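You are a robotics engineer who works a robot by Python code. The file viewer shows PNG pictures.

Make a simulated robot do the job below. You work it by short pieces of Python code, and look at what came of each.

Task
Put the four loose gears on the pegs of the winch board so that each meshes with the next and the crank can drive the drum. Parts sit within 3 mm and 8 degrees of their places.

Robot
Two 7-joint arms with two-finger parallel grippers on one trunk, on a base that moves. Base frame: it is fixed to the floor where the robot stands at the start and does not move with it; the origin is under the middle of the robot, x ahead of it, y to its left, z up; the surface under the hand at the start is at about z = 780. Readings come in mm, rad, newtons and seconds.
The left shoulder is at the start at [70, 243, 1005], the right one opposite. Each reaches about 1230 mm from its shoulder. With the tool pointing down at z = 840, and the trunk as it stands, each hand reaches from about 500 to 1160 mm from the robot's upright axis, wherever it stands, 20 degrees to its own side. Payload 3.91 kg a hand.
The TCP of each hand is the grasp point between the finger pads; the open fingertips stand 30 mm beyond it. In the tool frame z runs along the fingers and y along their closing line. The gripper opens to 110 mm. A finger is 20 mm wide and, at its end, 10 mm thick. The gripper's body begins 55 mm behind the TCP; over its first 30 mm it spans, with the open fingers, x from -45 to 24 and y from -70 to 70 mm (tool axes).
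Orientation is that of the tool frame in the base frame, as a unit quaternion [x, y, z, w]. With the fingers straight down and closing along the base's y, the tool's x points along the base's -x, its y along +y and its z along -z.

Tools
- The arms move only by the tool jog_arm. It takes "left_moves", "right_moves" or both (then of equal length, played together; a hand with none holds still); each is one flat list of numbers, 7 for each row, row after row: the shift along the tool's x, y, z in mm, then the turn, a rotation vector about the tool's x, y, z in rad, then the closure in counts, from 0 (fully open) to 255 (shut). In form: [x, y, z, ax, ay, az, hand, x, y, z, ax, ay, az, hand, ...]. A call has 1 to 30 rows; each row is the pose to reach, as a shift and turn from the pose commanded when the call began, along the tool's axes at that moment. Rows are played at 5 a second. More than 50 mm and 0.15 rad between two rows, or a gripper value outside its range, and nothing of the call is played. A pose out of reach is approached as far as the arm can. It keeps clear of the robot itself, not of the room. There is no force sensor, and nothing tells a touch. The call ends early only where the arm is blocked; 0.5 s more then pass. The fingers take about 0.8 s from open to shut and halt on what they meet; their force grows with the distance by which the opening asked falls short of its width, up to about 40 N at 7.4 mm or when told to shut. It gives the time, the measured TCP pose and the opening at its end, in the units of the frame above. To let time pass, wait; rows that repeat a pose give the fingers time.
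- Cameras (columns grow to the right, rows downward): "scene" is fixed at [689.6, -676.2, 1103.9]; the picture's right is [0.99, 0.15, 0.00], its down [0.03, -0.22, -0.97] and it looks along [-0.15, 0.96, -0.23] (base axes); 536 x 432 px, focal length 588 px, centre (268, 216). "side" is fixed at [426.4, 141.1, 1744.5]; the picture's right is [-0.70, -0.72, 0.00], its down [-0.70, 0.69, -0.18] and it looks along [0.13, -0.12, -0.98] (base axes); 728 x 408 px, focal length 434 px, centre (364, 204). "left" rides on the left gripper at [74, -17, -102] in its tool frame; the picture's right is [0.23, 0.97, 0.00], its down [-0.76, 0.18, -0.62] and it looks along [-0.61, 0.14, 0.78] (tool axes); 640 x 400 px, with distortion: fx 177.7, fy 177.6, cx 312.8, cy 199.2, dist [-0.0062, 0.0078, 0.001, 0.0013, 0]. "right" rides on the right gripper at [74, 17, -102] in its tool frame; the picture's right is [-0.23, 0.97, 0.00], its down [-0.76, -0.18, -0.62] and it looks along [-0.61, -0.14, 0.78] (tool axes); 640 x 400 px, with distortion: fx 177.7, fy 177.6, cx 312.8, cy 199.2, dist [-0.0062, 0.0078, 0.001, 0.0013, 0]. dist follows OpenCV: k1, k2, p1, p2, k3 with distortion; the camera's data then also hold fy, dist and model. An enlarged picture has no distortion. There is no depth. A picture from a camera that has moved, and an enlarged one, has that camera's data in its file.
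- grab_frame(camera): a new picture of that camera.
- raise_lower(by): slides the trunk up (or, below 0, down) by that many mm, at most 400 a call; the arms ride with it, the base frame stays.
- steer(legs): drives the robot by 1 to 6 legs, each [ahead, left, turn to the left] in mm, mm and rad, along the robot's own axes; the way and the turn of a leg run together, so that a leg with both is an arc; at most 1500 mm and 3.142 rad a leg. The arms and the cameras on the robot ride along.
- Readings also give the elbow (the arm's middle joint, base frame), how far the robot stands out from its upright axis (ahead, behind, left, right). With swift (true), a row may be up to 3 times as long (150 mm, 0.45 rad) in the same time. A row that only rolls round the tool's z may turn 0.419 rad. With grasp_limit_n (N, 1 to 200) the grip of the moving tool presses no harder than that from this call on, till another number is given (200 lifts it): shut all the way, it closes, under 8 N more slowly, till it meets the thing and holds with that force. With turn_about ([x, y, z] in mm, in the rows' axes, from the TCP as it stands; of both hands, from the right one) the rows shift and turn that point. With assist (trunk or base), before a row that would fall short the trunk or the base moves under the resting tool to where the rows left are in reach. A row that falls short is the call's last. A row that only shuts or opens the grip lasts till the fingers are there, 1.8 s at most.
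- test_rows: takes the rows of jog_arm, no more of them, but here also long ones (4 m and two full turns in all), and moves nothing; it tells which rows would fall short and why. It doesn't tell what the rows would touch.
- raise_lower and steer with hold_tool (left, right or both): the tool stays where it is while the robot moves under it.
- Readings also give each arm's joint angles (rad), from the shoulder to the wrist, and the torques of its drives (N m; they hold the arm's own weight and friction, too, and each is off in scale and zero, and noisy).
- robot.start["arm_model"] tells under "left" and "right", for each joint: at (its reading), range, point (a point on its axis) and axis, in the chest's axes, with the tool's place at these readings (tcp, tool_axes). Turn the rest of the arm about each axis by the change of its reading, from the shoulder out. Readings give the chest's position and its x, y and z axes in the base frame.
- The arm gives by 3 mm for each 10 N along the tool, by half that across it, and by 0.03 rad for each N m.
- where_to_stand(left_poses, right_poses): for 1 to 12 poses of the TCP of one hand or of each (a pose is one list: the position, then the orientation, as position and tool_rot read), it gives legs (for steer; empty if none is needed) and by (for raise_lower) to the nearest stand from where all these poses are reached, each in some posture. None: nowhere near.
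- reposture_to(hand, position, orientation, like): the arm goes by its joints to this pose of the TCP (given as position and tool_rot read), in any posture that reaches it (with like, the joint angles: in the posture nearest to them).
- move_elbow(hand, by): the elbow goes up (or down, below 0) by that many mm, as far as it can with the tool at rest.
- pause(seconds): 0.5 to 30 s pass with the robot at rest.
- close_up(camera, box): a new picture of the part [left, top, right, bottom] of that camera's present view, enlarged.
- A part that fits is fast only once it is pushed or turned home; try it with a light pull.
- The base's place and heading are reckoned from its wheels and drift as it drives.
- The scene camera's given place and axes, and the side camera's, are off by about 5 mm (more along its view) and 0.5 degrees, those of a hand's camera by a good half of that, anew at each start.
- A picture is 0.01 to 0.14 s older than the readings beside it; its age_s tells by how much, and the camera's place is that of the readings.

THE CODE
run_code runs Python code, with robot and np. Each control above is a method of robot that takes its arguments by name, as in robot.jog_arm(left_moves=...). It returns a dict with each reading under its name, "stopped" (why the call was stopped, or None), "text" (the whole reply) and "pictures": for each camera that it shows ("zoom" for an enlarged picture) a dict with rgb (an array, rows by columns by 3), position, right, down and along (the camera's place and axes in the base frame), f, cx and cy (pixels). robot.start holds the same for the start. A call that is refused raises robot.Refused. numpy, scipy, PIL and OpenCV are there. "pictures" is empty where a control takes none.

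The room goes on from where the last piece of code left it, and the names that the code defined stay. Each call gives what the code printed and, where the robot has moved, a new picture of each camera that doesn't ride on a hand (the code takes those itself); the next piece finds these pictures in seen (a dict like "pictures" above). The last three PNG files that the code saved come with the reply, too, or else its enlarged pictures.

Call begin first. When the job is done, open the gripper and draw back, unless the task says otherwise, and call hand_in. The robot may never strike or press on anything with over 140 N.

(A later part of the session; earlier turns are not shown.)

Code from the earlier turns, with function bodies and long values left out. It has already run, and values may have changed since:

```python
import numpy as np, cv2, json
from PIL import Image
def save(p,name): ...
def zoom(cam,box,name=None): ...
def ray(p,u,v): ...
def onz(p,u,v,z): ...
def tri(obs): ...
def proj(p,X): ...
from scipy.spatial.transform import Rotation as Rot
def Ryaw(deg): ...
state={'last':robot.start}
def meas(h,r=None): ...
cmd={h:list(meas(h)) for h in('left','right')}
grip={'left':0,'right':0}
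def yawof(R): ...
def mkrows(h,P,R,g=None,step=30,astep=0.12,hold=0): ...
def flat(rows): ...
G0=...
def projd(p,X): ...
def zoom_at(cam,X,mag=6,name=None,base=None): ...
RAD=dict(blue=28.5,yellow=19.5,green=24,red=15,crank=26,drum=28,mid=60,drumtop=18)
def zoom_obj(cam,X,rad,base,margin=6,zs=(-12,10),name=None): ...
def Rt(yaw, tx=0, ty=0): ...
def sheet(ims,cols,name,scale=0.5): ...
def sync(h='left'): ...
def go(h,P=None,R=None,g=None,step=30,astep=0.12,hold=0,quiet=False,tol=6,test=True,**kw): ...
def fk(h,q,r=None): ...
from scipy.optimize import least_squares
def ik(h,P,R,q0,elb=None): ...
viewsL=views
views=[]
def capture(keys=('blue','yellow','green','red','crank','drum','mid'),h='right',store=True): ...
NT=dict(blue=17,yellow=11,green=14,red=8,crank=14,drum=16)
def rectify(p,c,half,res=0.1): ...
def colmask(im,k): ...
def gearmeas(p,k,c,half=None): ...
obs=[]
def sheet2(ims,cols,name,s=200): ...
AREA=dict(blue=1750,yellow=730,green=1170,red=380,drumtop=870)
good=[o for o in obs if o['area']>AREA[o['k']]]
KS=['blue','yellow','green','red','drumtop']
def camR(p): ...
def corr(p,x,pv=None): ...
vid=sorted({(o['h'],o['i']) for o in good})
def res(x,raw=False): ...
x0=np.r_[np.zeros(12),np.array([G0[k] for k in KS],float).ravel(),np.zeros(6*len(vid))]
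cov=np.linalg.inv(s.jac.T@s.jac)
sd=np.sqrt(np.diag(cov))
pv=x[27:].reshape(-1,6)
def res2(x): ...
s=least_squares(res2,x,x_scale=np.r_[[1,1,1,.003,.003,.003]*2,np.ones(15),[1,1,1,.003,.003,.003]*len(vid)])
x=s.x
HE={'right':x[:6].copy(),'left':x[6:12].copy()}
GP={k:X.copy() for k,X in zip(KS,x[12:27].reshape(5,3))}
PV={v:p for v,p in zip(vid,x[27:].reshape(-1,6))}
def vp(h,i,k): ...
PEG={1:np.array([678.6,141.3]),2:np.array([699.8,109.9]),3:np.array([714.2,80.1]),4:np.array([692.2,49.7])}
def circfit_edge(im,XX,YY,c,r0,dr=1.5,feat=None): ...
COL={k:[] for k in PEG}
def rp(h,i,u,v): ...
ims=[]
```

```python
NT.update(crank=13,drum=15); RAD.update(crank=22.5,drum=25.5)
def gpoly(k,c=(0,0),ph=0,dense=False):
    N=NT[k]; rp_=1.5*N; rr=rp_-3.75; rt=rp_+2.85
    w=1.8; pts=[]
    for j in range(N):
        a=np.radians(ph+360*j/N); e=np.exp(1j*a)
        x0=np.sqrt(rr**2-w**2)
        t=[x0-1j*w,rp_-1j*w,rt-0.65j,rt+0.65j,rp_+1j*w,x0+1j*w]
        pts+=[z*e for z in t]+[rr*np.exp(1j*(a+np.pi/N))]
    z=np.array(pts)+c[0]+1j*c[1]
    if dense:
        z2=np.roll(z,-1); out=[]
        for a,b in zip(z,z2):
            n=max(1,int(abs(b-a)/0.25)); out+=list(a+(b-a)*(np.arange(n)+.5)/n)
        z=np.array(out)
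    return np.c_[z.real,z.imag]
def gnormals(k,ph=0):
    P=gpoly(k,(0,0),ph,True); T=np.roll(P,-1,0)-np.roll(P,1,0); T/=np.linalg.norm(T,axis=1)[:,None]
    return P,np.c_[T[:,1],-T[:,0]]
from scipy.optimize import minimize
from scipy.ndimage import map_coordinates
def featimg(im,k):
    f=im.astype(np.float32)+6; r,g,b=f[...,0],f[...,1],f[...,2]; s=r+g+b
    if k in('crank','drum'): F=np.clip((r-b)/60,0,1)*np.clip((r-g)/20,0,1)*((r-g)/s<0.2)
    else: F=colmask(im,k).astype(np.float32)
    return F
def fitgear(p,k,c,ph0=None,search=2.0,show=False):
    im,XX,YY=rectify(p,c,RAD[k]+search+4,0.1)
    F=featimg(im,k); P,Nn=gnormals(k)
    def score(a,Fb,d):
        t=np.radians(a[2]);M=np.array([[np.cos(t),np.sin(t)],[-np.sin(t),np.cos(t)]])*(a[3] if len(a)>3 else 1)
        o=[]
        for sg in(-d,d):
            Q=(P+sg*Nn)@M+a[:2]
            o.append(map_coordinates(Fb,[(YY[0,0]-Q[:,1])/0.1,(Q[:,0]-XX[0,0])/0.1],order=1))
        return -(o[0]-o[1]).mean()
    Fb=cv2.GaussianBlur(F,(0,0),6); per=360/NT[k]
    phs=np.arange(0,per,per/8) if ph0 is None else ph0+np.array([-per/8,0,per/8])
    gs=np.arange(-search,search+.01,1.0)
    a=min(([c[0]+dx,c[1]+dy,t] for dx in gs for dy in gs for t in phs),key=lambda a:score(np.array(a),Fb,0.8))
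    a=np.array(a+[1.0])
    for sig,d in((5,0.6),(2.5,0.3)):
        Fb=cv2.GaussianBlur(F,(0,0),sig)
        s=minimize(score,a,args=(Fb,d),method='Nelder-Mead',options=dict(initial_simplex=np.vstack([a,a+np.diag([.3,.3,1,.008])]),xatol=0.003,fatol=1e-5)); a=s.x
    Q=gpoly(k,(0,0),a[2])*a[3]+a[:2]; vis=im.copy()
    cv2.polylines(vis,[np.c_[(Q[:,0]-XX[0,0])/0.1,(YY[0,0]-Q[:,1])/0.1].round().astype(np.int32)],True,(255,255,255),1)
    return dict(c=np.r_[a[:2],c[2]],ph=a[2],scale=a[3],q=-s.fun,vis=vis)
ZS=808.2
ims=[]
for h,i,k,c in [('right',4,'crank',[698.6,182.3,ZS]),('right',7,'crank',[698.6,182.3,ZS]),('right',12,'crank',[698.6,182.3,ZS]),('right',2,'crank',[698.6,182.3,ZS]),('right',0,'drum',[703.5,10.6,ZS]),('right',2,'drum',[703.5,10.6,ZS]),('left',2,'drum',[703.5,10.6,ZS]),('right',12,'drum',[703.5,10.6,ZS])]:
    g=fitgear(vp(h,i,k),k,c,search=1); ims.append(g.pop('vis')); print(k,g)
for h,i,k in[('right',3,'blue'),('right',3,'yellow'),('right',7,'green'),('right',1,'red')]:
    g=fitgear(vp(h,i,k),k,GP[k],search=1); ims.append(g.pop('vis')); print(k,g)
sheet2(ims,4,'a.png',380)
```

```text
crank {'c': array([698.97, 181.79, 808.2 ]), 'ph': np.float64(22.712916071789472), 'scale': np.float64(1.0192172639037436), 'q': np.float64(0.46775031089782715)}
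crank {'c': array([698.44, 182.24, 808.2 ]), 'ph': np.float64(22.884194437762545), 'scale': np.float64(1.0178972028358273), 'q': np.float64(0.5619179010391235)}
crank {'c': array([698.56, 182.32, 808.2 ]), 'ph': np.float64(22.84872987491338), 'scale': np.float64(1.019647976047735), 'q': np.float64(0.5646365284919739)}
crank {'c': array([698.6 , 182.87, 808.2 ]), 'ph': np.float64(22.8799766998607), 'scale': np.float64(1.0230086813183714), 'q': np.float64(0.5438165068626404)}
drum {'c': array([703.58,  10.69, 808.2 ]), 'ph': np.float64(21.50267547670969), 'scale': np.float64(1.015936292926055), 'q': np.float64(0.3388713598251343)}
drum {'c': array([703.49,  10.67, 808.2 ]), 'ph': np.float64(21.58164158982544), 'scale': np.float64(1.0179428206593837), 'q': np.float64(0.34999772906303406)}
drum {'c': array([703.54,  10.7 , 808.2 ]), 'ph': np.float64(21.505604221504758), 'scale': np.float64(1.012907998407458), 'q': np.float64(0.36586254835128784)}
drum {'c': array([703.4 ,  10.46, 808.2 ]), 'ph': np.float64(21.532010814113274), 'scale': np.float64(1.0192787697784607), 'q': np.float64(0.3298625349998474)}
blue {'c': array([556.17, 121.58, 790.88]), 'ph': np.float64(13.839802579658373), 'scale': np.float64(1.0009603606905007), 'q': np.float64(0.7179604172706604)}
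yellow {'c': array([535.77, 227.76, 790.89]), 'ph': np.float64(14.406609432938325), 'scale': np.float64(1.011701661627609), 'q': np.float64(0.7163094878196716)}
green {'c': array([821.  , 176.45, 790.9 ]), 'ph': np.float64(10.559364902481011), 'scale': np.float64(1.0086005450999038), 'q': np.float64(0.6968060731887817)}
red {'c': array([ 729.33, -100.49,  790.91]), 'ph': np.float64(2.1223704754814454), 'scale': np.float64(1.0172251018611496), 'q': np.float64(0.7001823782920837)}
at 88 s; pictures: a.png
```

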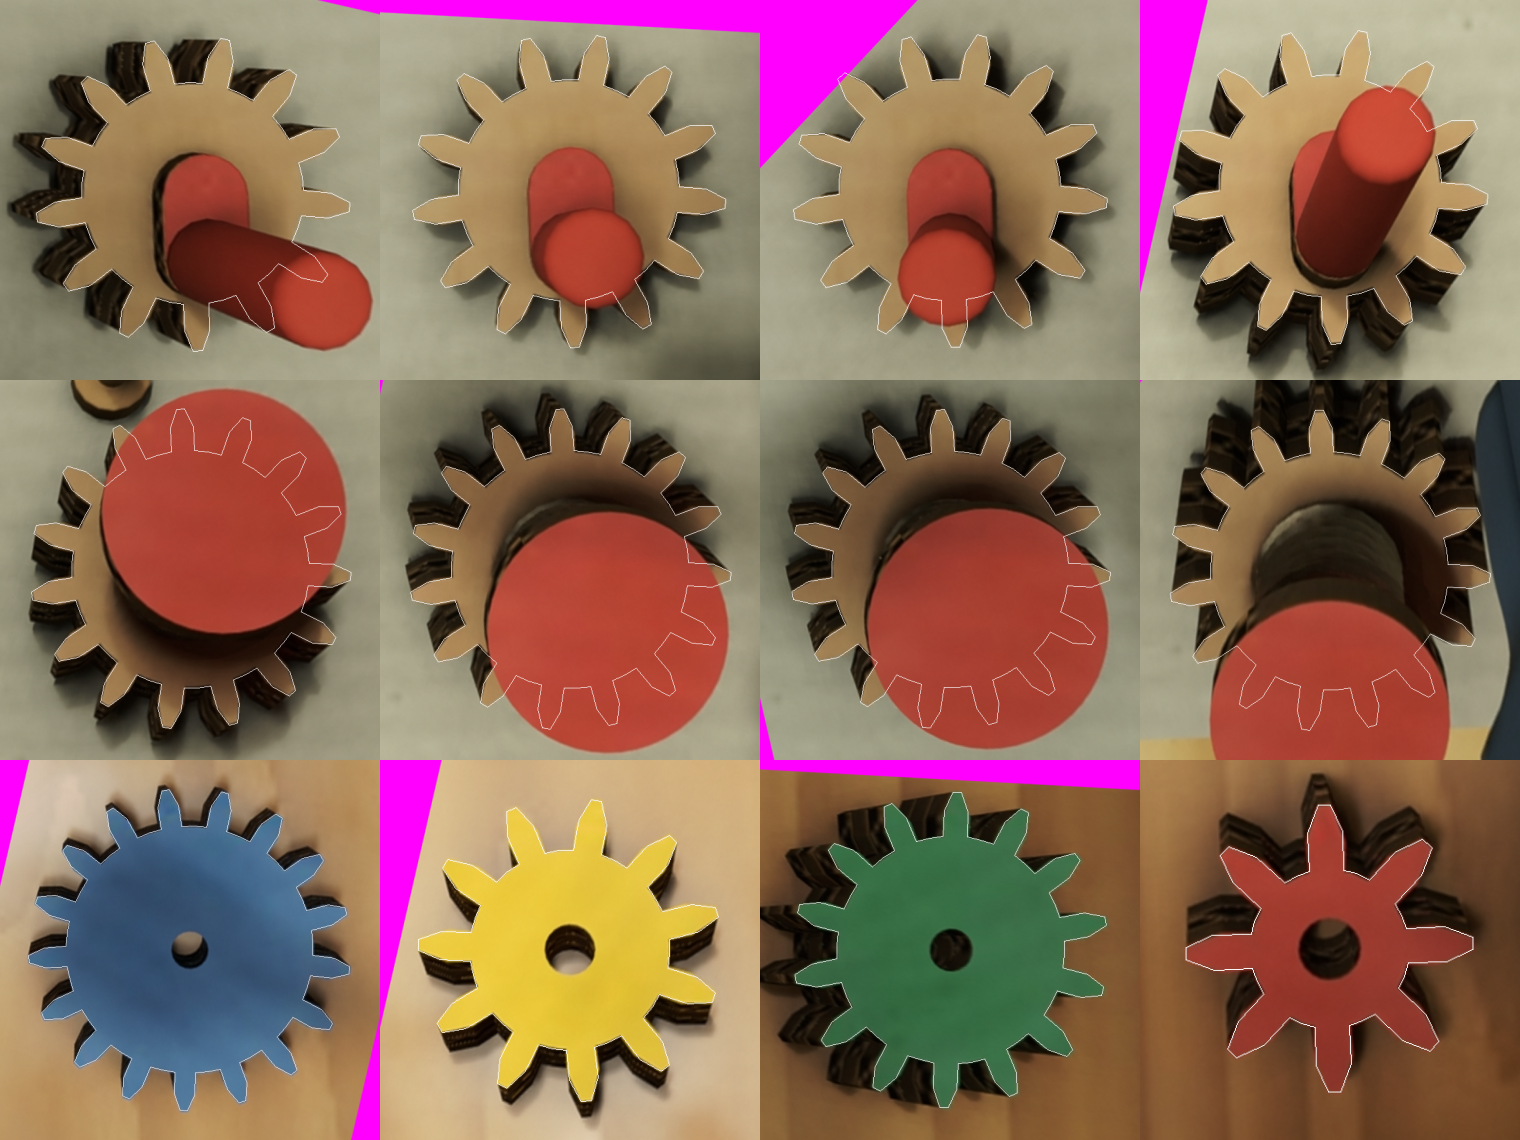

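```python
POS=dict(crank=np.array([698.55,182.3]),blue=PEG[1],red=PEG[2],green=PEG[3],yellow=PEG[4],drum=np.array([703.5,10.62]))
CH=['crank','blue','red','green','yellow','drum']
PH=dict(crank=22.85,drum=21.53)
def ang(a,b): d=POS[b]-POS[a]; return np.degrees(np.arctan2(d[1],d[0]))
def meshph(a,pa,b):
    th=ang(a,b); uA=(th-pa)*NT[a]/360; uB=0.5-uA
    return (th+180-uB*360/NT[b])%(360/NT[b])
def mism(a,pa,b,pb):
    th=ang(a,b); u=(th-pa)*NT[a]/360+(th+180-pb)*NT[b]/360-0.5
    return ((u+0.5)%1-0.5)*np.pi*3   # mm at the pitch circle
def pdist(P,Q):
    c=Q.astype(np.float32).reshape(-1,1,2)
    return min(-cv2.pointPolygonTest(c,(float(x),float(y)),True) for x,y in P)
def gap(a,pa,b,pb):
    mid=(POS[a]*NT[b]+POS[b]*NT[a])/(NT[a]+NT[b])
    Pa=gpoly(a,POS[a]-mid,pa,True);Pb=gpoly(b,POS[b]-mid,pb,True)
    Pa=Pa[np.linalg.norm(Pa,axis=1)<14];Pb=Pb[np.linalg.norm(Pb,axis=1)<14]
    return min(pdist(Pa,gpoly(b,POS[b]-mid,pb)),pdist(Pb,gpoly(a,POS[a]-mid,pa)))
f={'crank':PH['crank']}
for a,b in zip(CH,CH[1:]): f[b]=meshph(a,f[a],b); print(a,b,round(np.linalg.norm(POS[a]-POS[b]),2),round(ang(a,b),1),'gap',round(gap(a,f[a],b,f[b]),2))
print('from crank',f)
bk={'drum':PH['drum']}
for a,b in zip(CH[::-1],CH[::-1][1:]): bk[b]=meshph(a,bk[a],b)
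print('from drum',bk)
print('mismatch mm',mism('yellow',f['yellow'],'drum',PH['drum']))
def fingers(k,beta,ph,extra=3,th=10,w=10):
    e=np.array([np.cos(np.radians(beta)),np.sin(np.radians(beta))]);n=np.array([-e[1],e[0]])
    P=gpoly(k,(0,0),ph); out=[]
    for sg in(1,-1):
        d=(sg*P@e).max()
        rr=[[d,l] for l in np.arange(-w,w+.1,1)]+[[t,s_*w] for t in np.arange(d,d+th+extra,0.7) for s_ in(1,-1)]+[[d+th+extra,l] for l in np.arange(-w,w+.1,1)]
        rr=np.array(rr); out.append(POS[k]+sg*np.outer(rr[:,0],e)+np.outer(rr[:,1],n))
    return np.vstack(out)
def fclear(k,beta,ph,others):
    Fp=fingers(k,beta,ph); return {o:round(pdist(Fp-POS[k],gpoly(o,POS[o]-POS[k],p)),1) for o,p in others.items()}
for pg in np.arange(0,25.7,2):
    pr=meshph('green',pg,'red');py=meshph('green',pg,'yellow')
    pb=meshph('red',pr,'blue'); pc=meshph('blue',pb,'crank'); pd=meshph('yellow',py,'drum')
    bs=[b for b in pg+360/28+np.arange(-3,2)*360/14 if -19<b<8]
    print('green',pg,'red %.1f yellow %.1f'%(pr,py),'crank turn %.1f drum turn %.1f'%((pc-PH['crank']+13.85)%27.69-13.85,(pd-PH['drum']+12)%24-12),[(round(b,1),fclear('green',b,pg,dict(red=pr,yellow=py))) for b in bs])
```

```text
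crank blue 45.71 -115.9 gap 1.33
blue red 38.05 -55.9 gap 1.04
red green 33.55 -63.9 gap 1.21
green yellow 38.0 -125.9 gap 1.13
yellow drum 39.71 -73.8 gap 1.34
from crank {'crank': 22.85, 'blue': np.float64(10.95526806522096), 'red': np.float64(4.476263800557149), 'green': np.float64(12.714626348335628), 'yellow': np.float64(25.025249747793517), 'drum': np.float64(21.788832959273364)}
from drum {'drum': 21.53, 'yellow': np.float64(25.378203783166335), 'green': np.float64(12.437305320542698), 'red': np.float64(4.961575599194703), 'blue': np.float64(10.726886042332694), 'crank': np.float64(23.148653414546146)}
mismatch mm 0.10164346542001149
green 0.0 red 26.7 yellow 8.5 crank turn 13.7 drum turn -11.6 [(np.float64(-12.9), {'red': 1.4, 'yellow': 7.8})]
green 2.0 red 23.2 yellow 5.9 crank turn 11.5 drum turn -9.7 [(np.float64(-10.9), {'red': 2.3, 'yellow': 6.6})]
green 4.0 red 19.7 yellow 3.4 crank turn 9.4 drum turn -7.9 [(np.float64(-8.9), {'red': 3.1, 'yellow': 5.5})]
green 6.0 red 16.2 yellow 0.8 crank turn 7.2 drum turn -6.0 [(np.float64(-6.9), {'red': 4.1, 'yellow': 4.5})]
green 8.0 red 12.7 yellow 31.0 crank turn 5.1 drum turn -4.1 [(np.float64(-4.9), {'red': 5.3, 'yellow': 3.5})]
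green 10.0 red 9.2 yellow 28.5 crank turn 2.9 drum turn -2.3 [(np.float64(-2.9), {'red': 6.5, 'yellow': 2.7})]
green 12.0 red 5.7 yellow 25.9 crank turn 0.8 drum turn -0.4 [(np.float64(-0.9), {'red': 7.9, 'yellow': 1.8})]
green 14.0 red 2.2 yellow 23.4 crank turn -1.4 drum turn 1.5 [(np.float64(1.1), {'red': 9.3, 'yellow': 1.2})]
green 16.0 red 43.7 yellow 20.8 crank turn -3.5 drum turn 3.3 [(np.float64(3.1), {'red': 10.5, 'yellow': 1.1})]
green 18.0 red 40.2 yellow 18.3 crank turn -5.7 drum turn 5.2 [(np.float64(5.1), {'red': 10.7, 'yellow': 0.5})]
green 20.0 red 36.7 yellow 15.8 crank turn -7.8 drum turn 7.1 [(np.float64(-18.6), {'red': 1.1, 'yellow': 11.0}), (np.float64(7.1), {'red': 11.0, 'yellow': -0.7})]
green 22.0 red 33.2 yellow 13.2 crank turn -10.0 drum turn 8.9 [(np.float64(-16.6), {'red': 1.0, 'yellow': 10.2})]
green 24.0 red 29.7 yellow 10.7 crank turn -12.2 drum turn 10.8 [(np.float64(-14.6), {'red': 0.9, 'yellow': 8.9})]
at 88 s; pictures: none, as the robot has not moved
```

```python
TPH=dict(blue=10.85,red=4.7,green=12.6,yellow=25.2)
# tool pose with finer rotation, from the camera's axes
_b=[v['base'] for v in views]; _p=[v['pose'] for v in views]
Mrot=Rot.from_matrix([p[1].T@camR(b) for b,p in zip(_b,_p)]).mean().as_matrix()
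Mpos=np.mean([p[1].T@(b['position']-p[0]) for b,p in zip(_b,_p)],0); print(Mpos)
def toolof(b):
    Rm=camR(b)@Mrot.T; return b['position']-Rm@Mpos,Rm
def cnt(w): return int(round(255*(1-w/110.)))
def settle(P,R,n=3,tol=0.45,atol=0.35):
    R=Ryaw(R) if np.isscalar(R) else R; P=np.array(P,float)
    for i in range(n+1):
        state['last']=robot.pause(seconds=0.5)
        p,Rm=meas('right'); e=p-P; re=np.degrees(Rot.from_matrix(Rm@R.T).as_rotvec())
        if (np.abs(e).max()<tol and np.abs(re).max()<atol) or i==n: break
        sync('right'); go('right',P,R,quiet=True,test=False)
    print('settled',i,'at',p,'err',e,'rot',re,'w',state['last']['right_width'])
def look(k,X,ph0=None,search=2,name=None,base=None):
    b=base or robot.grab_frame(camera='right')['pictures']['right']
    p=corr(zoom_obj('right',X,RAD[k],b,margin=5,zs=(-12,3),name=name),HE['right'])
    g=fitgear(p,k,X,ph0,search); g['p']=p; g['tool']=toolof(b)
    print(k,'c',g['c'],'ph %.2f scale %.4f q %.2f'%(g['ph'],g['scale'],g['q']))
    return g
go('right',[600,120,920],-65.4)
go('right',[729.3,-100.5,900],-65.4,g=cnt(48))
go('right',[729.3,-100.5,845],-65.4,step=20)
settle([729.3,-100.5,845],-65.4)
g=look('red',GP['red'],2.1,name='a.png')
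Image.fromarray(g['vis']).save('b.png')
_=zoom_at('scene',[729,-100,805],5,'c.png')
```

```text
[  73.61   16.83 -102.19]
right at [598.3 120.1 919.3] err [-1.7  0.1 -0.7] rot err deg [ 0.35 -0.09  0.05] w 110.0 t 88.9 
right at [ 730.1 -101.5  898. ] err [ 0.8 -1.  -2. ] rot err deg [0.32 0.07 0.05] w 48.3 t 91.1 
right at [729.8 -99.8 844.3] err [ 0.5  0.7 -0.7] rot err deg [0.22 0.13 0.05] w 48.3 t 92.1 
settled 3 at [730.1 -98.6 844.8] err [ 0.8  1.9 -0.2] rot [-0.03  0.16 -0.36] w 48.3
red c [ 730.69 -100.09  790.91] ph 2.06 scale 1.0077 q 0.71
at 96 s; pictures: scene, side, a.png, b.png, c.png
```

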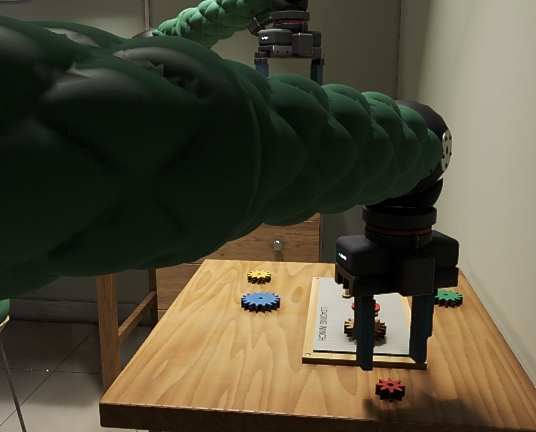

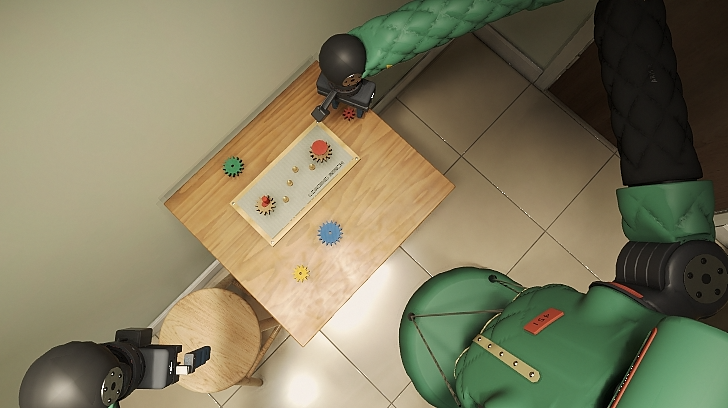

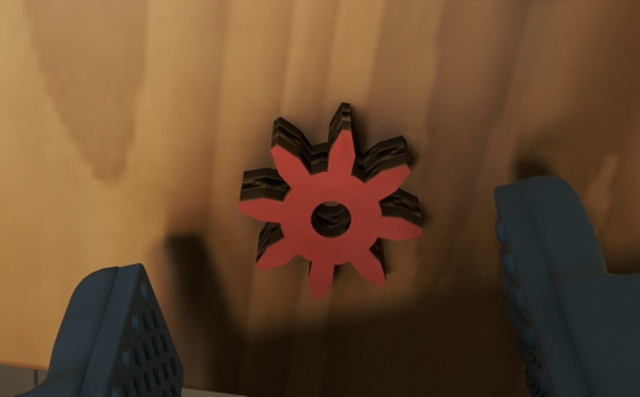

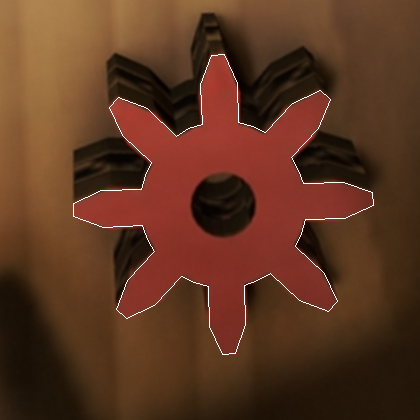

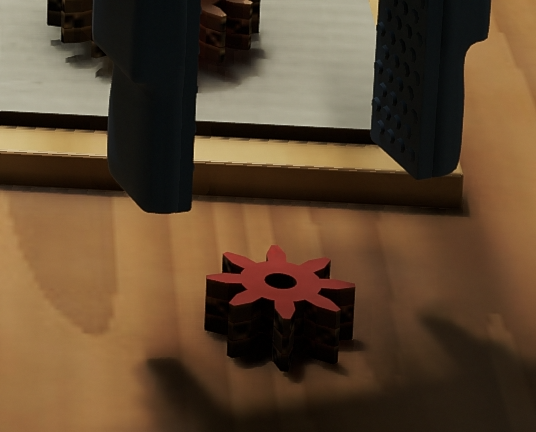

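```python
def intool(g):
    p,Rm=g['tool']; return Rm.T@(g['c']-p)
def nudge(d,dyaw=0,hold=1,n=1,g=None,pause=0.5,**kw):
    p0,r0=cmd['right']; R=Rot.from_euler('z',dyaw,degrees=True).as_matrix()@r0
    d=np.array(d,float)
    r=go('right',p0+d,R,g=g,step=max(np.linalg.norm(d)/n+1e-6,1e-3),hold=hold,quiet=True,test=False,**kw)
    if pause: state['last']=robot.pause(seconds=pause)
    return r
import io,contextlib
def quietly(f,*a,**k):
    with contextlib.redirect_stdout(io.StringIO()): return f(*a,**k)
prev=meas('right')[0]; pg=g['tool'][0]-g['c']
for d in [(0,0,0),(0,0,0),(0,-1,0),(0,-1,0),(0,1,0),(0,0.5,0),(1,0,0),(-1,0,0),(-1,0,0),(0,0,-3),(0,0,-3),(0,0,3)]:
    nudge(d); p=meas('right')[0]; g=quietly(look,'red',GP['red'],2.1); rel=g['tool'][0]-g['c']
    print(d,'read',p-prev,'cam',(rel-pg)[:2],'gear',g['c'][:2],'scale %.4f ph %.2f'%(g['scale'],g['ph']),'yaw %.2f'%yawof(g['tool'][1])); prev=p;pg=rel
```

```text
(0, 0, 0) read [0. 0. 0.] cam [0.13 0.07] gear [ 730.56 -100.16] scale 1.0110 ph 2.05 yaw -65.79
(0, 0, 0) read [0. 0. 0.] cam [ 0.   -0.03] gear [ 730.56 -100.13] scale 1.0099 ph 2.06 yaw -65.79
(0, -1, 0) read [-1.6 -3.1  0.9] cam [-0.71 -1.36] gear [ 729.76 -101.75] scale 1.0103 ph 2.07 yaw -65.78
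(0, -1, 0) read [ 0.4  0.2 -2.1] cam [ 0.03 -0.3 ] gear [ 729.   -102.14] scale 1.0160 ph 2.02 yaw -65.82
(0, 1, 0) read [-0.3  1.1  0.1] cam [0.04 0.28] gear [ 729.2  -100.56] scale 1.0107 ph 2.08 yaw -65.76
(0, 0.5, 0) read [ 1.9 -0.5  0.4] cam [-0.04  0.43] gear [728.32 -98.93] scale 1.0073 ph 1.98 yaw -65.82
(1, 0, 0) read [ 0.5  1.3 -0.6] cam [1.1  0.04] gear [ 728.17 -101.12] scale 1.0094 ph 2.10 yaw -65.75
(-1, 0, 0) read [0. 0. 0.] cam [ 0.   -0.01] gear [ 728.17 -101.11] scale 1.0085 ph 2.11 yaw -65.75
(-1, 0, 0) read [-2.8 -0.7  2.2] cam [-2.08  0.55] gear [ 729.18 -101.97] scale 1.0169 ph 1.99 yaw -65.84
(0, 0, -3) read [ 0.3 -0.3 -3.5] cam [ 0.01 -0.07] gear [ 729.31 -101.08] scale 1.0182 ph 1.93 yaw -65.91
(0, 0, -3) read [-0.9  0.7 -4.5] cam [-0.07  0.04] gear [ 730.05 -100.88] scale 1.0121 ph 2.06 yaw -65.76
(0, 0, 3) read [ 0.5 -0.6  3.7] cam [ 0.15 -0.59] gear [ 729.74 -100.89] scale 1.0116 ph 1.98 yaw -65.84
at 108 s; pictures: scene, side, 394_zoom.png, 398_zoom.png, 402_zoom.png
```

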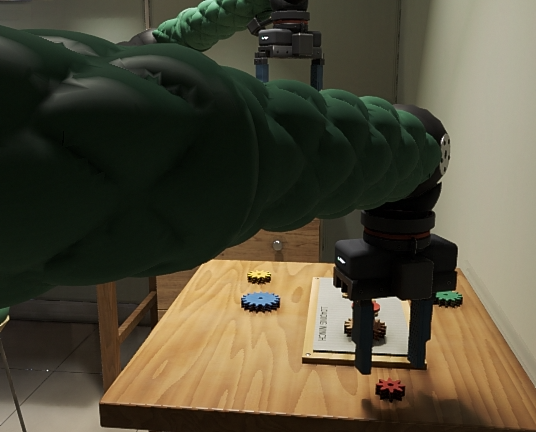

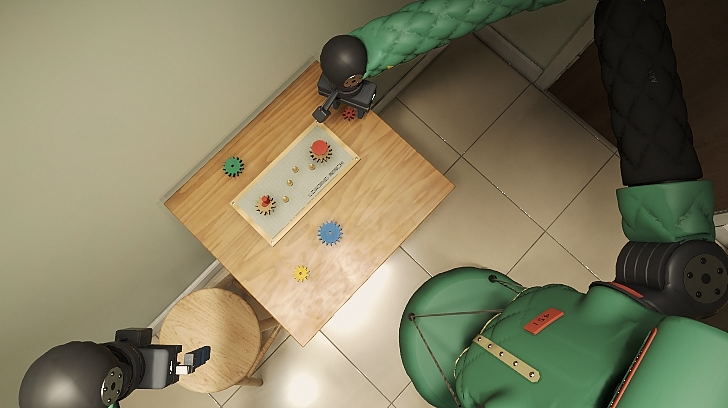

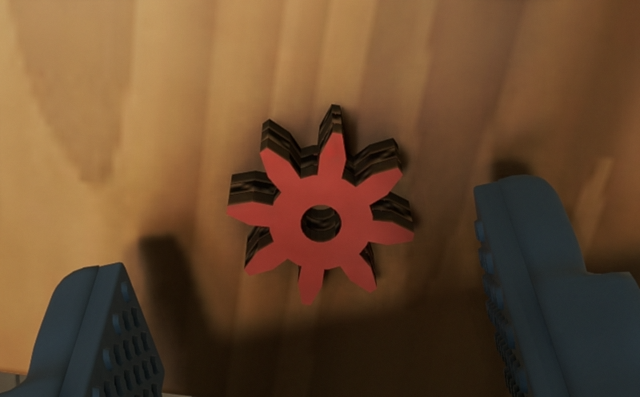

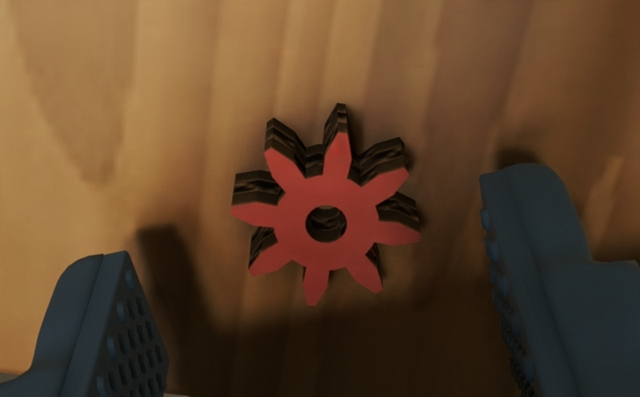

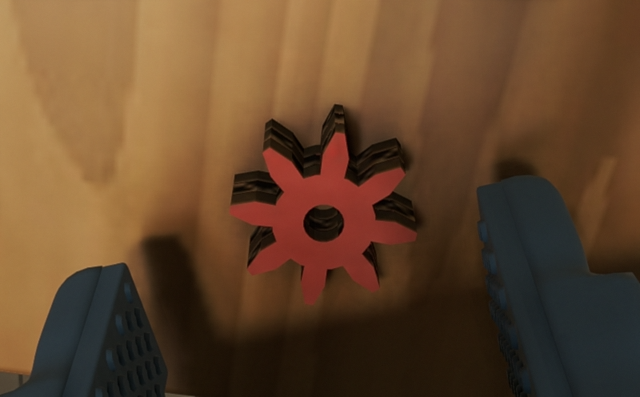

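```python
allobs=[(o['h'],o['i'],o['k'],o['p'],o['uv']) for o in good]
for h,VV in(('right',views),('left',viewsL)):
    for i,v in enumerate(VV):
        if 'mid' in v['z']:
            p=vp(h,i,'mid')
            for k in PEG:
                im,XX,YY=rectify(p,[*PEG[k],796.2],11,0.1); f_=im.astype(float)
                a,q=circfit_edge(im,XX,YY,PEG[k],6.7,1.6,f_[...,0]-f_[...,2])
                if q>0.65 and 6.4<a[2]<7.0: allobs.append((h,i,'p%d'%k,v['z']['mid'],proj(p,[a[0],a[1],796.2])))
        for k in('crank','drum'):
            if k in v['z']:
                p=vp(h,i,k); g=fitgear(p,k,[*POS[k],ZS],PH[k],search=1)
                if g['q']>(0.35 if k=='crank' else 0.3) and abs(g['ph']-PH[k])<0.5: allobs.append((h,i,k,v['z'][k],proj(p,g['c'])))
LM0={**{k:GP[k] for k in KS},**{'p%d'%k:np.r_[PEG[k],796.2] for k in PEG},'crank':np.r_[POS['crank'],ZS],'drum':np.r_[POS['drum'],ZS]}
LK=list(LM0); vid2=sorted({o[:2] for o in allobs}); nL=len(LK)*3
oR=np.array([camR(o[3]) for o in allobs]);oP=np.array([o[3]['position'] for o in allobs]);oh=np.array([0 if o[0]=='right' else 1 for o in allobs])
ov=np.array([vid2.index(o[:2]) for o in allobs]);ok=np.array([LK.index(o[2]) for o in allobs])
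on=np.array([[(o[4][0]-o[3]['cx'])/o[3]['f'],(o[4][1]-o[3]['cy'])/o[3]['f']] for o in allobs])
def res3(x,raw=False):
    he=x[:12].reshape(2,6);X=x[12:12+nL].reshape(-1,3);pv=x[12+nL:].reshape(-1,6)
    pos=oP+np.einsum('nij,nj->ni',oR,he[oh,:3])+pv[ov,:3]
    Rn=Rot.from_rotvec(pv[ov,3:]).as_matrix()@oR@Rot.from_rotvec(he[oh,3:]).as_matrix()
    Xc=np.einsum('nji,nj->ni',Rn,X[ok]-pos); e=Xc[:,:2]-on*Xc[:,2:]
    if raw: return e
    return np.r_[e.ravel()/0.1,(pv[:,:3]/0.7).ravel(),(pv[:,3:]/0.0012).ravel(),(he[:,:3]/3).ravel(),(he[:,3:]/0.006).ravel(),(X[:4,2]-X[:4,2].mean())/0.05,(X[5:9,2]-X[5:9,2].mean())/0.05,(X[9,2]-X[10,2])/0.05,(X[4,:2]-X[10,:2])/0.05]
x0=np.r_[HE['right'],HE['left'],np.array([LM0[k] for k in LK]).ravel(),np.zeros(6*len(vid2))]
s=least_squares(res3,x0,loss='soft_l1',f_scale=2,x_scale=np.r_[[1,1,1,.003,.003,.003]*2,np.ones(nL),[1,1,1,.003,.003,.003]*len(vid2)])
x=s.x; sd=np.sqrt(np.diag(np.linalg.inv(s.jac.T@s.jac)))
print(len(allobs),'rms',res3(x,True).std(),'right',x[:3],np.degrees(x[3:6]),sd[:3],np.degrees(sd[3:6]),'left',x[6:9],np.degrees(x[9:12]))
pv=x[12+nL:].reshape(-1,6);print(pv[:,:3].std(0),np.degrees(pv[:,3:].std(0)))
LM={k:X.copy() for k,X in zip(LK,x[12:12+nL].reshape(-1,3))}
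for k,d in zip(LK,sd[12:12+nL].reshape(-1,3)): print(k,LM[k],d)
HE={'right':x[:6].copy(),'left':x[6:12].copy()}; PV={v:p for v,p in zip(vid2,pv)}
for a,b in zip(['crank','p1','p2','p3','p4'],['p1','p2','p3','p4','drum']): print(np.linalg.norm((LM[a]-LM[b])[:2]))
# gear scales at the fitted height
SC={}
for k in('blue','yellow','green','red'):
    ss=[fitgear(vp(o['h'],o['i'],k),k,LM[k],None,search=1) for o in good if o['k']==k and o['h']=='right']
    SC[k]=np.median([a['scale'] for a in ss]); print(k,np.round([a['scale'] for a in ss],4).tolist(),np.round([a['ph'] for a in ss],2))
```

```text
171 rms 0.03032210875940193 right [-0.83 -0.52 -1.41] [0.08 0.19 0.09] [0.28 0.53 0.62] [0.05 0.05 0.07] left [ 1.07  2.6  -0.41] [ 0.19 -0.1   0.21]
[0.5  0.68 0.62] [0.03 0.03 0.05]
blue [556.25 121.49 791.05] [0.33 0.26 0.77]
yellow [535.83 227.7  791.09] [0.39 0.39 0.77]
green [820.43 176.22 791.09] [0.42 0.33 0.77]
red [ 729.33 -100.77  791.09] [0.38 0.54 0.77]
drumtop [703.3   10.75 832.53] [0.26 0.31 0.74]
p1 [678.56 141.17 796.34] [0.21 0.22 0.76]
p2 [699.87 109.69 796.35] [0.22 0.22 0.76]
p3 [714.61  79.58 796.35] [0.24 0.23 0.76]
p4 [692.33  48.76 796.36] [0.23 0.26 0.76]
crank [698.46 182.13 808.59] [0.24 0.27 0.75]
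drum [703.29  10.73 808.59] [0.26 0.31 0.75]
45.53440315314411
38.020234527871175
33.52481787490608
38.0304625034159
39.58000345865735
blue [1.0028, 1.0017, 1.0026, 1.0022, 1.0024, 1.0025, 1.0021, 1.0027, 1.0036] [13.8  13.72 13.79 13.77 13.75 13.69 13.77 13.78 13.79]
yellow [1.0116, 1.0113, 1.0127, 1.0131, 1.0129] [14.38 14.33 14.37 14.36 14.4 ]
green [1.0018, 1.0044, 1.0039, 1.0038, 1.0009] [10.58 10.59 10.56 10.56 10.6 ]
red [1.0151, 1.016, 1.0123] [2.09 2.17 2.05]
at 108 s; pictures: none, as the robot has not moved
```

```python
for k in GP: GP[k]=LM[k]
POS=dict(crank=LM['crank'][:2],blue=LM['p1'][:2],red=LM['p2'][:2],green=LM['p3'][:2],yellow=LM['p4'][:2],drum=LM['drum'][:2])
ZS=808.45; ZT=791.1
def look(k,X,ph0=None,search=2,name=None,base=None,quiet=False):
    b=base or robot.grab_frame(camera='right')['pictures']['right']
    p=corr(zoom_obj('right',X,RAD[k],b,margin=5,zs=(-12,3),name=name),HE['right'])
    g=fitgear(p,k,X,ph0,search); g['p']=p; g['tool']=toolof(b); g['b']=b
    # 3D place from the apparent size
    if k in SC: g['c3']=p['position']+(g['c']-p['position'])*SC[k]/g['scale']
    else: g['c3']=g['c']
    tp,Rm=g['tool']; g['t']=Rm.T@(g['c3']-tp); g['yaw']=yawof(Rm)
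    if not quiet: print(k,'c',g['c3'],'ph %.2f scale %.4f q %.2f'%(g['ph'],g['scale'],g['q']),'in tool',g['t'],'yaw %.2f'%g['yaw'])
    return g
g=look('red',GP['red'],2.1)
b=g['b']; tp,Rm=g['tool']; w=state['last']['right_width']
p=corr(zoom_at('right',tp+Rm@[0,0,20],4.5,base=b),HE['right'])
im=cv2.resize(np.clip(p['rgb'].astype(float)*1.8,0,255).astype(np.uint8),None,fx=2,fy=2,interpolation=cv2.INTER_CUBIC)
for sg in(1,-1):
    for y0,col in((w/2,(255,255,0)),(w/2+10,(0,255,255))):
        pts=np.array([tp+Rm@[x_,sg*y0,z_] for x_,z_ in((10,0),(10,30),(-10,30),(-10,0))])
        cv2.polylines(im,[(proj(p,pts)*2).round().astype(np.int32)],False,col,1)
Image.fromarray(im).save('a.png')
```

```text
red c [ 729.78 -100.81  790.56] ph 2.01 scale 1.0116 q 0.71 in tool [-0.37  1.11 50.61] yaw -65.84
at 108 s; pictures: a.png
```

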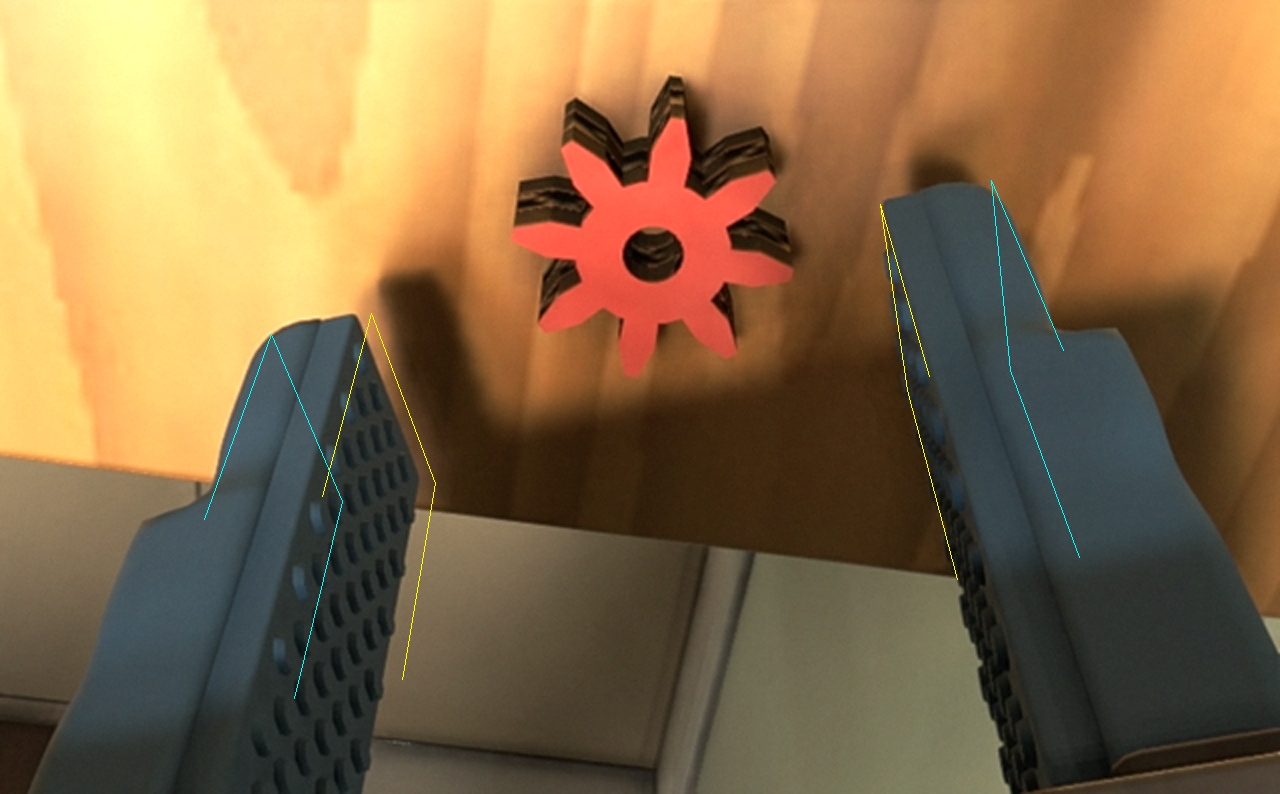

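```python
YC=-0.7
def level(): # keep the tool upright: drop the read tilt, keep my position estimate
    p,Rm=toolof(robot.grab_frame(camera='right')['pictures']['right']); cmd['right'][1]=Rm; return Rm
def toward(g,tz,yaw,xo=0,n=None):
    Rm=g['tool'][1]; cmd['right'][1]=Rm
    Rn=Ryaw(yaw)
    d=Rm@g['t']-Rn@np.array([xo,YC,tz])
    go('right',cmd['right'][0]+d,Rn,step=10,hold=1,quiet=True,test=False); state['last']=robot.pause(seconds=0.5)
    print('moved',d,'read',meas('right')[0])
toward(g,33,-65.4)
g=look('red',GP['red'],2.1)
toward(g,21.5,-65.4)
g=look('red',GP['red'],2.1,name='a.png')
_=zoom_at('scene',[729,-100,795],6,'c.png')
```

```text
moved [  1.72   0.42 -17.61] read [728.6 -99.8 823.3]
red c [ 729.21 -100.43  790.34] ph 1.96 scale 1.0096 q 0.69 in tool [-0.95 -0.74 33.33] yaw -65.38
moved [  0.24  -0.89 -11.83] read [ 730.5 -100.   811.4]
red c [ 729.63 -100.97  790.93] ph 2.09 scale 1.0138 q 0.60 in tool [ 0.16 -1.04 21.26] yaw -65.24
at 111 s; pictures: scene, side, a.png, c.png
```

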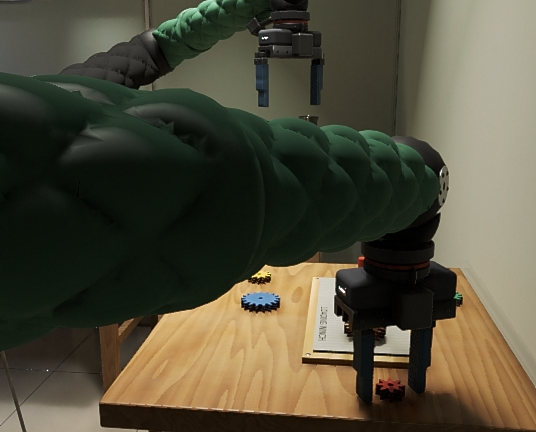

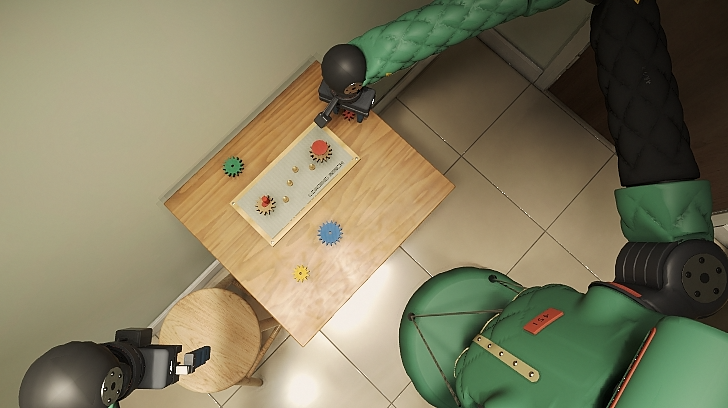

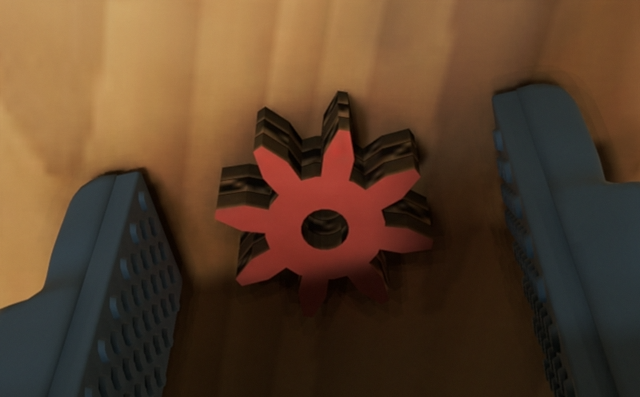

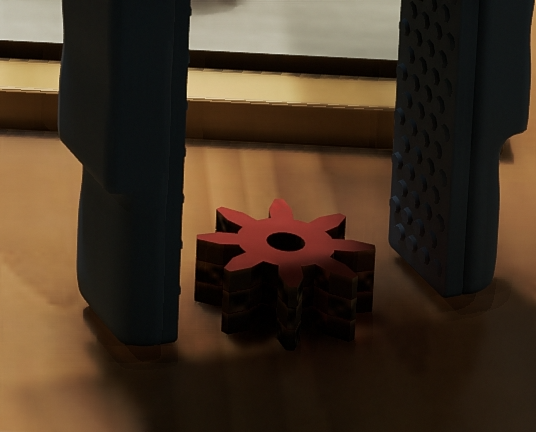

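```python
def setgrip(c,rows=2,**kw):
    r=robot.jog_arm(right_moves=flat([[0,0,0,0,0,0,c]]*rows),**kw); state['last']=r; grip['right']=c
    print('width',r['right_width'],r['stopped'],r['right_position']); return r
setgrip(cnt(34))
setgrip(255,4,grasp_limit_n=15)
g=look('red',GP['red'],2.1)
nudge([0,0,25],n=3)
def held(k,t,ph0=None,name=None,base=None,quiet=False):
    b=base or robot.grab_frame(camera='right')['pictures']['right']; tp,Rm=toolof(b)
    return look(k,tp+Rm@np.array(t),ph0,1,name,b,quiet)
g2=held('red',g['t'],2.1,'a.png'); print(state['last']['right_width'])
_=zoom_at('scene',[729,-100,815],6,'c.png')
```

```text
width 34.5 None [730.6, -99.8, 811.7]
width 27.5 None [731.0, -99.9, 811.9]
red c [729.65 -99.88 790.87] ph 2.12 scale 1.0133 q 0.54 in tool [-0.94 -0.73 21.64] yaw -65.20
red c [ 730.55 -102.71  815.57] ph 2.09 scale 1.0137 q 0.54 in tool [-1.08 -0.79 21.81] yaw -65.24
27.5
at 116 s; pictures: scene, side, a.png, c.png
```

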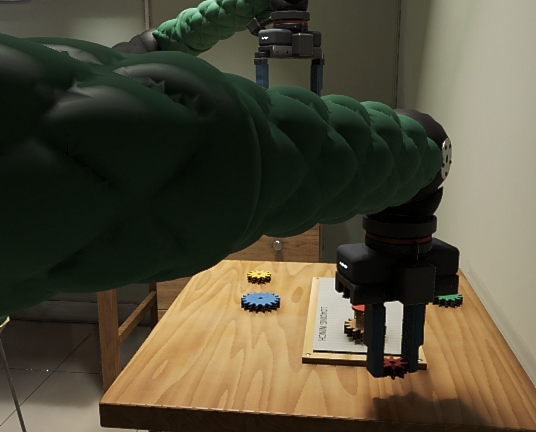

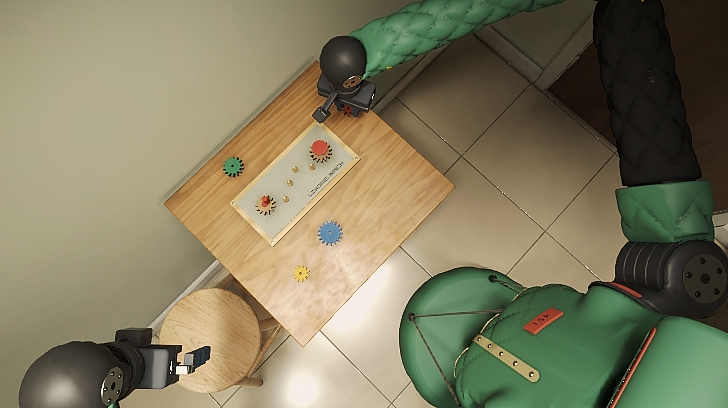

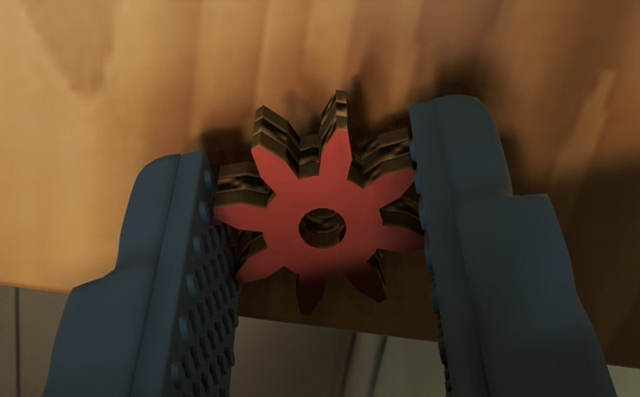

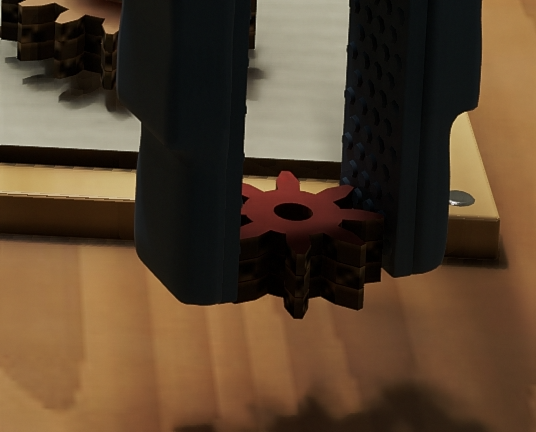

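```python
placed={}
def localize(b,keys=None,verbose=True,vis=None):
    keys=keys or ['p1','p2','p3','p4','crank','drum']
    ob=[];ims=[]
    for k in keys:
        X=LM[k] if k in LM and k not in placed else np.r_[POS[k],ZS]
        rad=9 if k[0]=='p' else RAD[k]
        try: z=zoom_obj('right',X,rad,b,margin=4,zs=(-3,3))
        except robot.Refused: z=None
        if z is None: continue
        p=corr(z,HE['right'])
        if k[0]=='p':
            im,XX,YY=rectify(p,X,12,0.1); f_=im.astype(float); F=(f_[...,0]-f_[...,2])/(f_.sum(-1)+30)*300
            best=None
            for dx in(-1.5,0,1.5):
                for dy in(-1.5,0,1.5):
                    a,q=circfit_edge(im,XX,YY,X[:2]+[dx,dy],6.7,1.4,F)
                    if 6.4<a[2]<7.0 and (best is None or q>best[1]): best=(a,q)
            if best is None: continue
            a,q=circfit_edge(im,XX,YY,best[0][:2],6.7,0.7,F)
            vv=im.copy();cv2.circle(vv,(int((a[0]-XX[0,0])/.1),int((YY[0,0]-a[1])/.1)),int(a[2]/.1),(0,255,0) if q>0.6 else (255,0,0),1);ims.append(vv)
            if q>0.6: ob.append((k,p,proj(p,[a[0],a[1],X[2]]),X,q))
        else:
            g=fitgear(p,k,X,PH[k],search=2); ims.append(g['vis'])
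            if g['q']>0.22 and 0.99<g['scale']<1.04: ob.append((k,p,proj(p,g['c']),X,g['q'])); 
            if verbose: print('  ',k,'ph %.2f q %.2f'%(g['ph'],g['q']))
    def f(v):
        e=[]
        for k,p,uv,X,q in ob:
            pp=corr(p,np.zeros(6),v); d=(X-pp['position'])@pp['along']; e+=list((proj(pp,X)-uv)*d/pp['f']/(0.3 if k in placed else 0.08))
        return np.r_[e,v[:3]/0.9,v[3:]/0.0008]
    s=least_squares(f,np.zeros(6),loss='soft_l1',f_scale=2,x_scale=[1,1,1,.002,.002,.002])
    sd=np.sqrt(np.diag(np.linalg.inv(s.jac.T@s.jac)))
    if verbose: print('loc',[(o[0],round(o[4],2)) for o in ob],'shift',s.x[:3],'sd',sd[:3],'max res',np.abs(s.fun[:-6]).max() if ob else None)
    if vis and ims: sheet2(ims,len(ims),vis,260)
    return s.x
def status(k,t,keys=None,name='a.png',vis='b.png'):
    b=robot.grab_frame(camera='right')['pictures']['right']
    v=localize(b,keys,vis=vis)
    tp,Rm=toolof(b); ph0=state['hph']+yawof(Rm)
    g=held(k,t,ph0,name,b,quiet=True)
    # hole at the known depth in the hand
    o=g['p']['position']; d=g['c']-o; lam=(t[2]-(Rm.T@(o-tp))[2])/(Rm.T@d)[2]
    top=o+Rot.from_rotvec(v[3:]).apply(lam*d)+v[:3]; bot=top+Rm[:,2]*12
    per=360/NT[k]; dph=(g['ph']-TPH[k]+per/2)%per-per/2
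    tilt=np.degrees(np.arccos(-Rm[2,2]))
    print(k,'in tool',Rm.T@(o+lam*d-tp),'by size z %.2f q %.2f'%(g['t'][2],g['q']),'| off peg',bot[:2]-POS[k],'above seat %.2f'%(top[2]-ZS),'dph %.2f tilt %.2f'%(dph,tilt),'w',state['last']['right_width'])
    return dict(off=bot[:2]-POS[k],h=top[2]-ZS,dph=dph,Rm=Rm,g=g,b=b,v=v)
T=np.array([-1.0,-0.75,21.7]); state['hph']=g2['ph']-g2['yaw']
yw=TPH['red']-state['hph']; print(yw)
go('right',[729,-100,900])
go('right',[*POS['red'],900],yw)
go('right',[*POS['red'],862],yw,step=15,hold=1); state['last']=robot.pause(seconds=0.5)
st=status('red',T)
save(st['b'],'c.png')
```

```text
-62.62598762610959
right at [ 728.9 -100.6  898.5] err [-0.1 -0.6 -1.5] rot err deg [-0.06 -0.1   0.15] w 27.5 t 116.9 
right at [698.4 110.8 900.2] err [-1.47  1.11  0.2 ] rot err deg [ 0.16  0.04 -0.05] w 27.5 t 119.0 
right at [701.  109.4 861.8] err [ 1.13 -0.29 -0.2 ] rot err deg [ 0.26 -0.02 -0.05] w 27.5 t 119.9 
   crank ph 22.77 q 0.55
   drum ph 23.24 q 0.09
loc [('p1', np.float64(0.82)), ('p2', np.float64(0.69)), ('crank', np.float64(0.55))] shift [-0.68  0.61  1.78] sd [0.15 0.15 0.43] max res 3.348873587464759
red in tool [-1.01 -0.79 21.7 ] by size z 22.08 q 0.34 | off peg [-0.49 -0.8 ] above seat 34.13 dph -0.28 tilt 0.19 w 27.5
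at 120 s; pictures: scene, side, b.png, a.png, c.png
```

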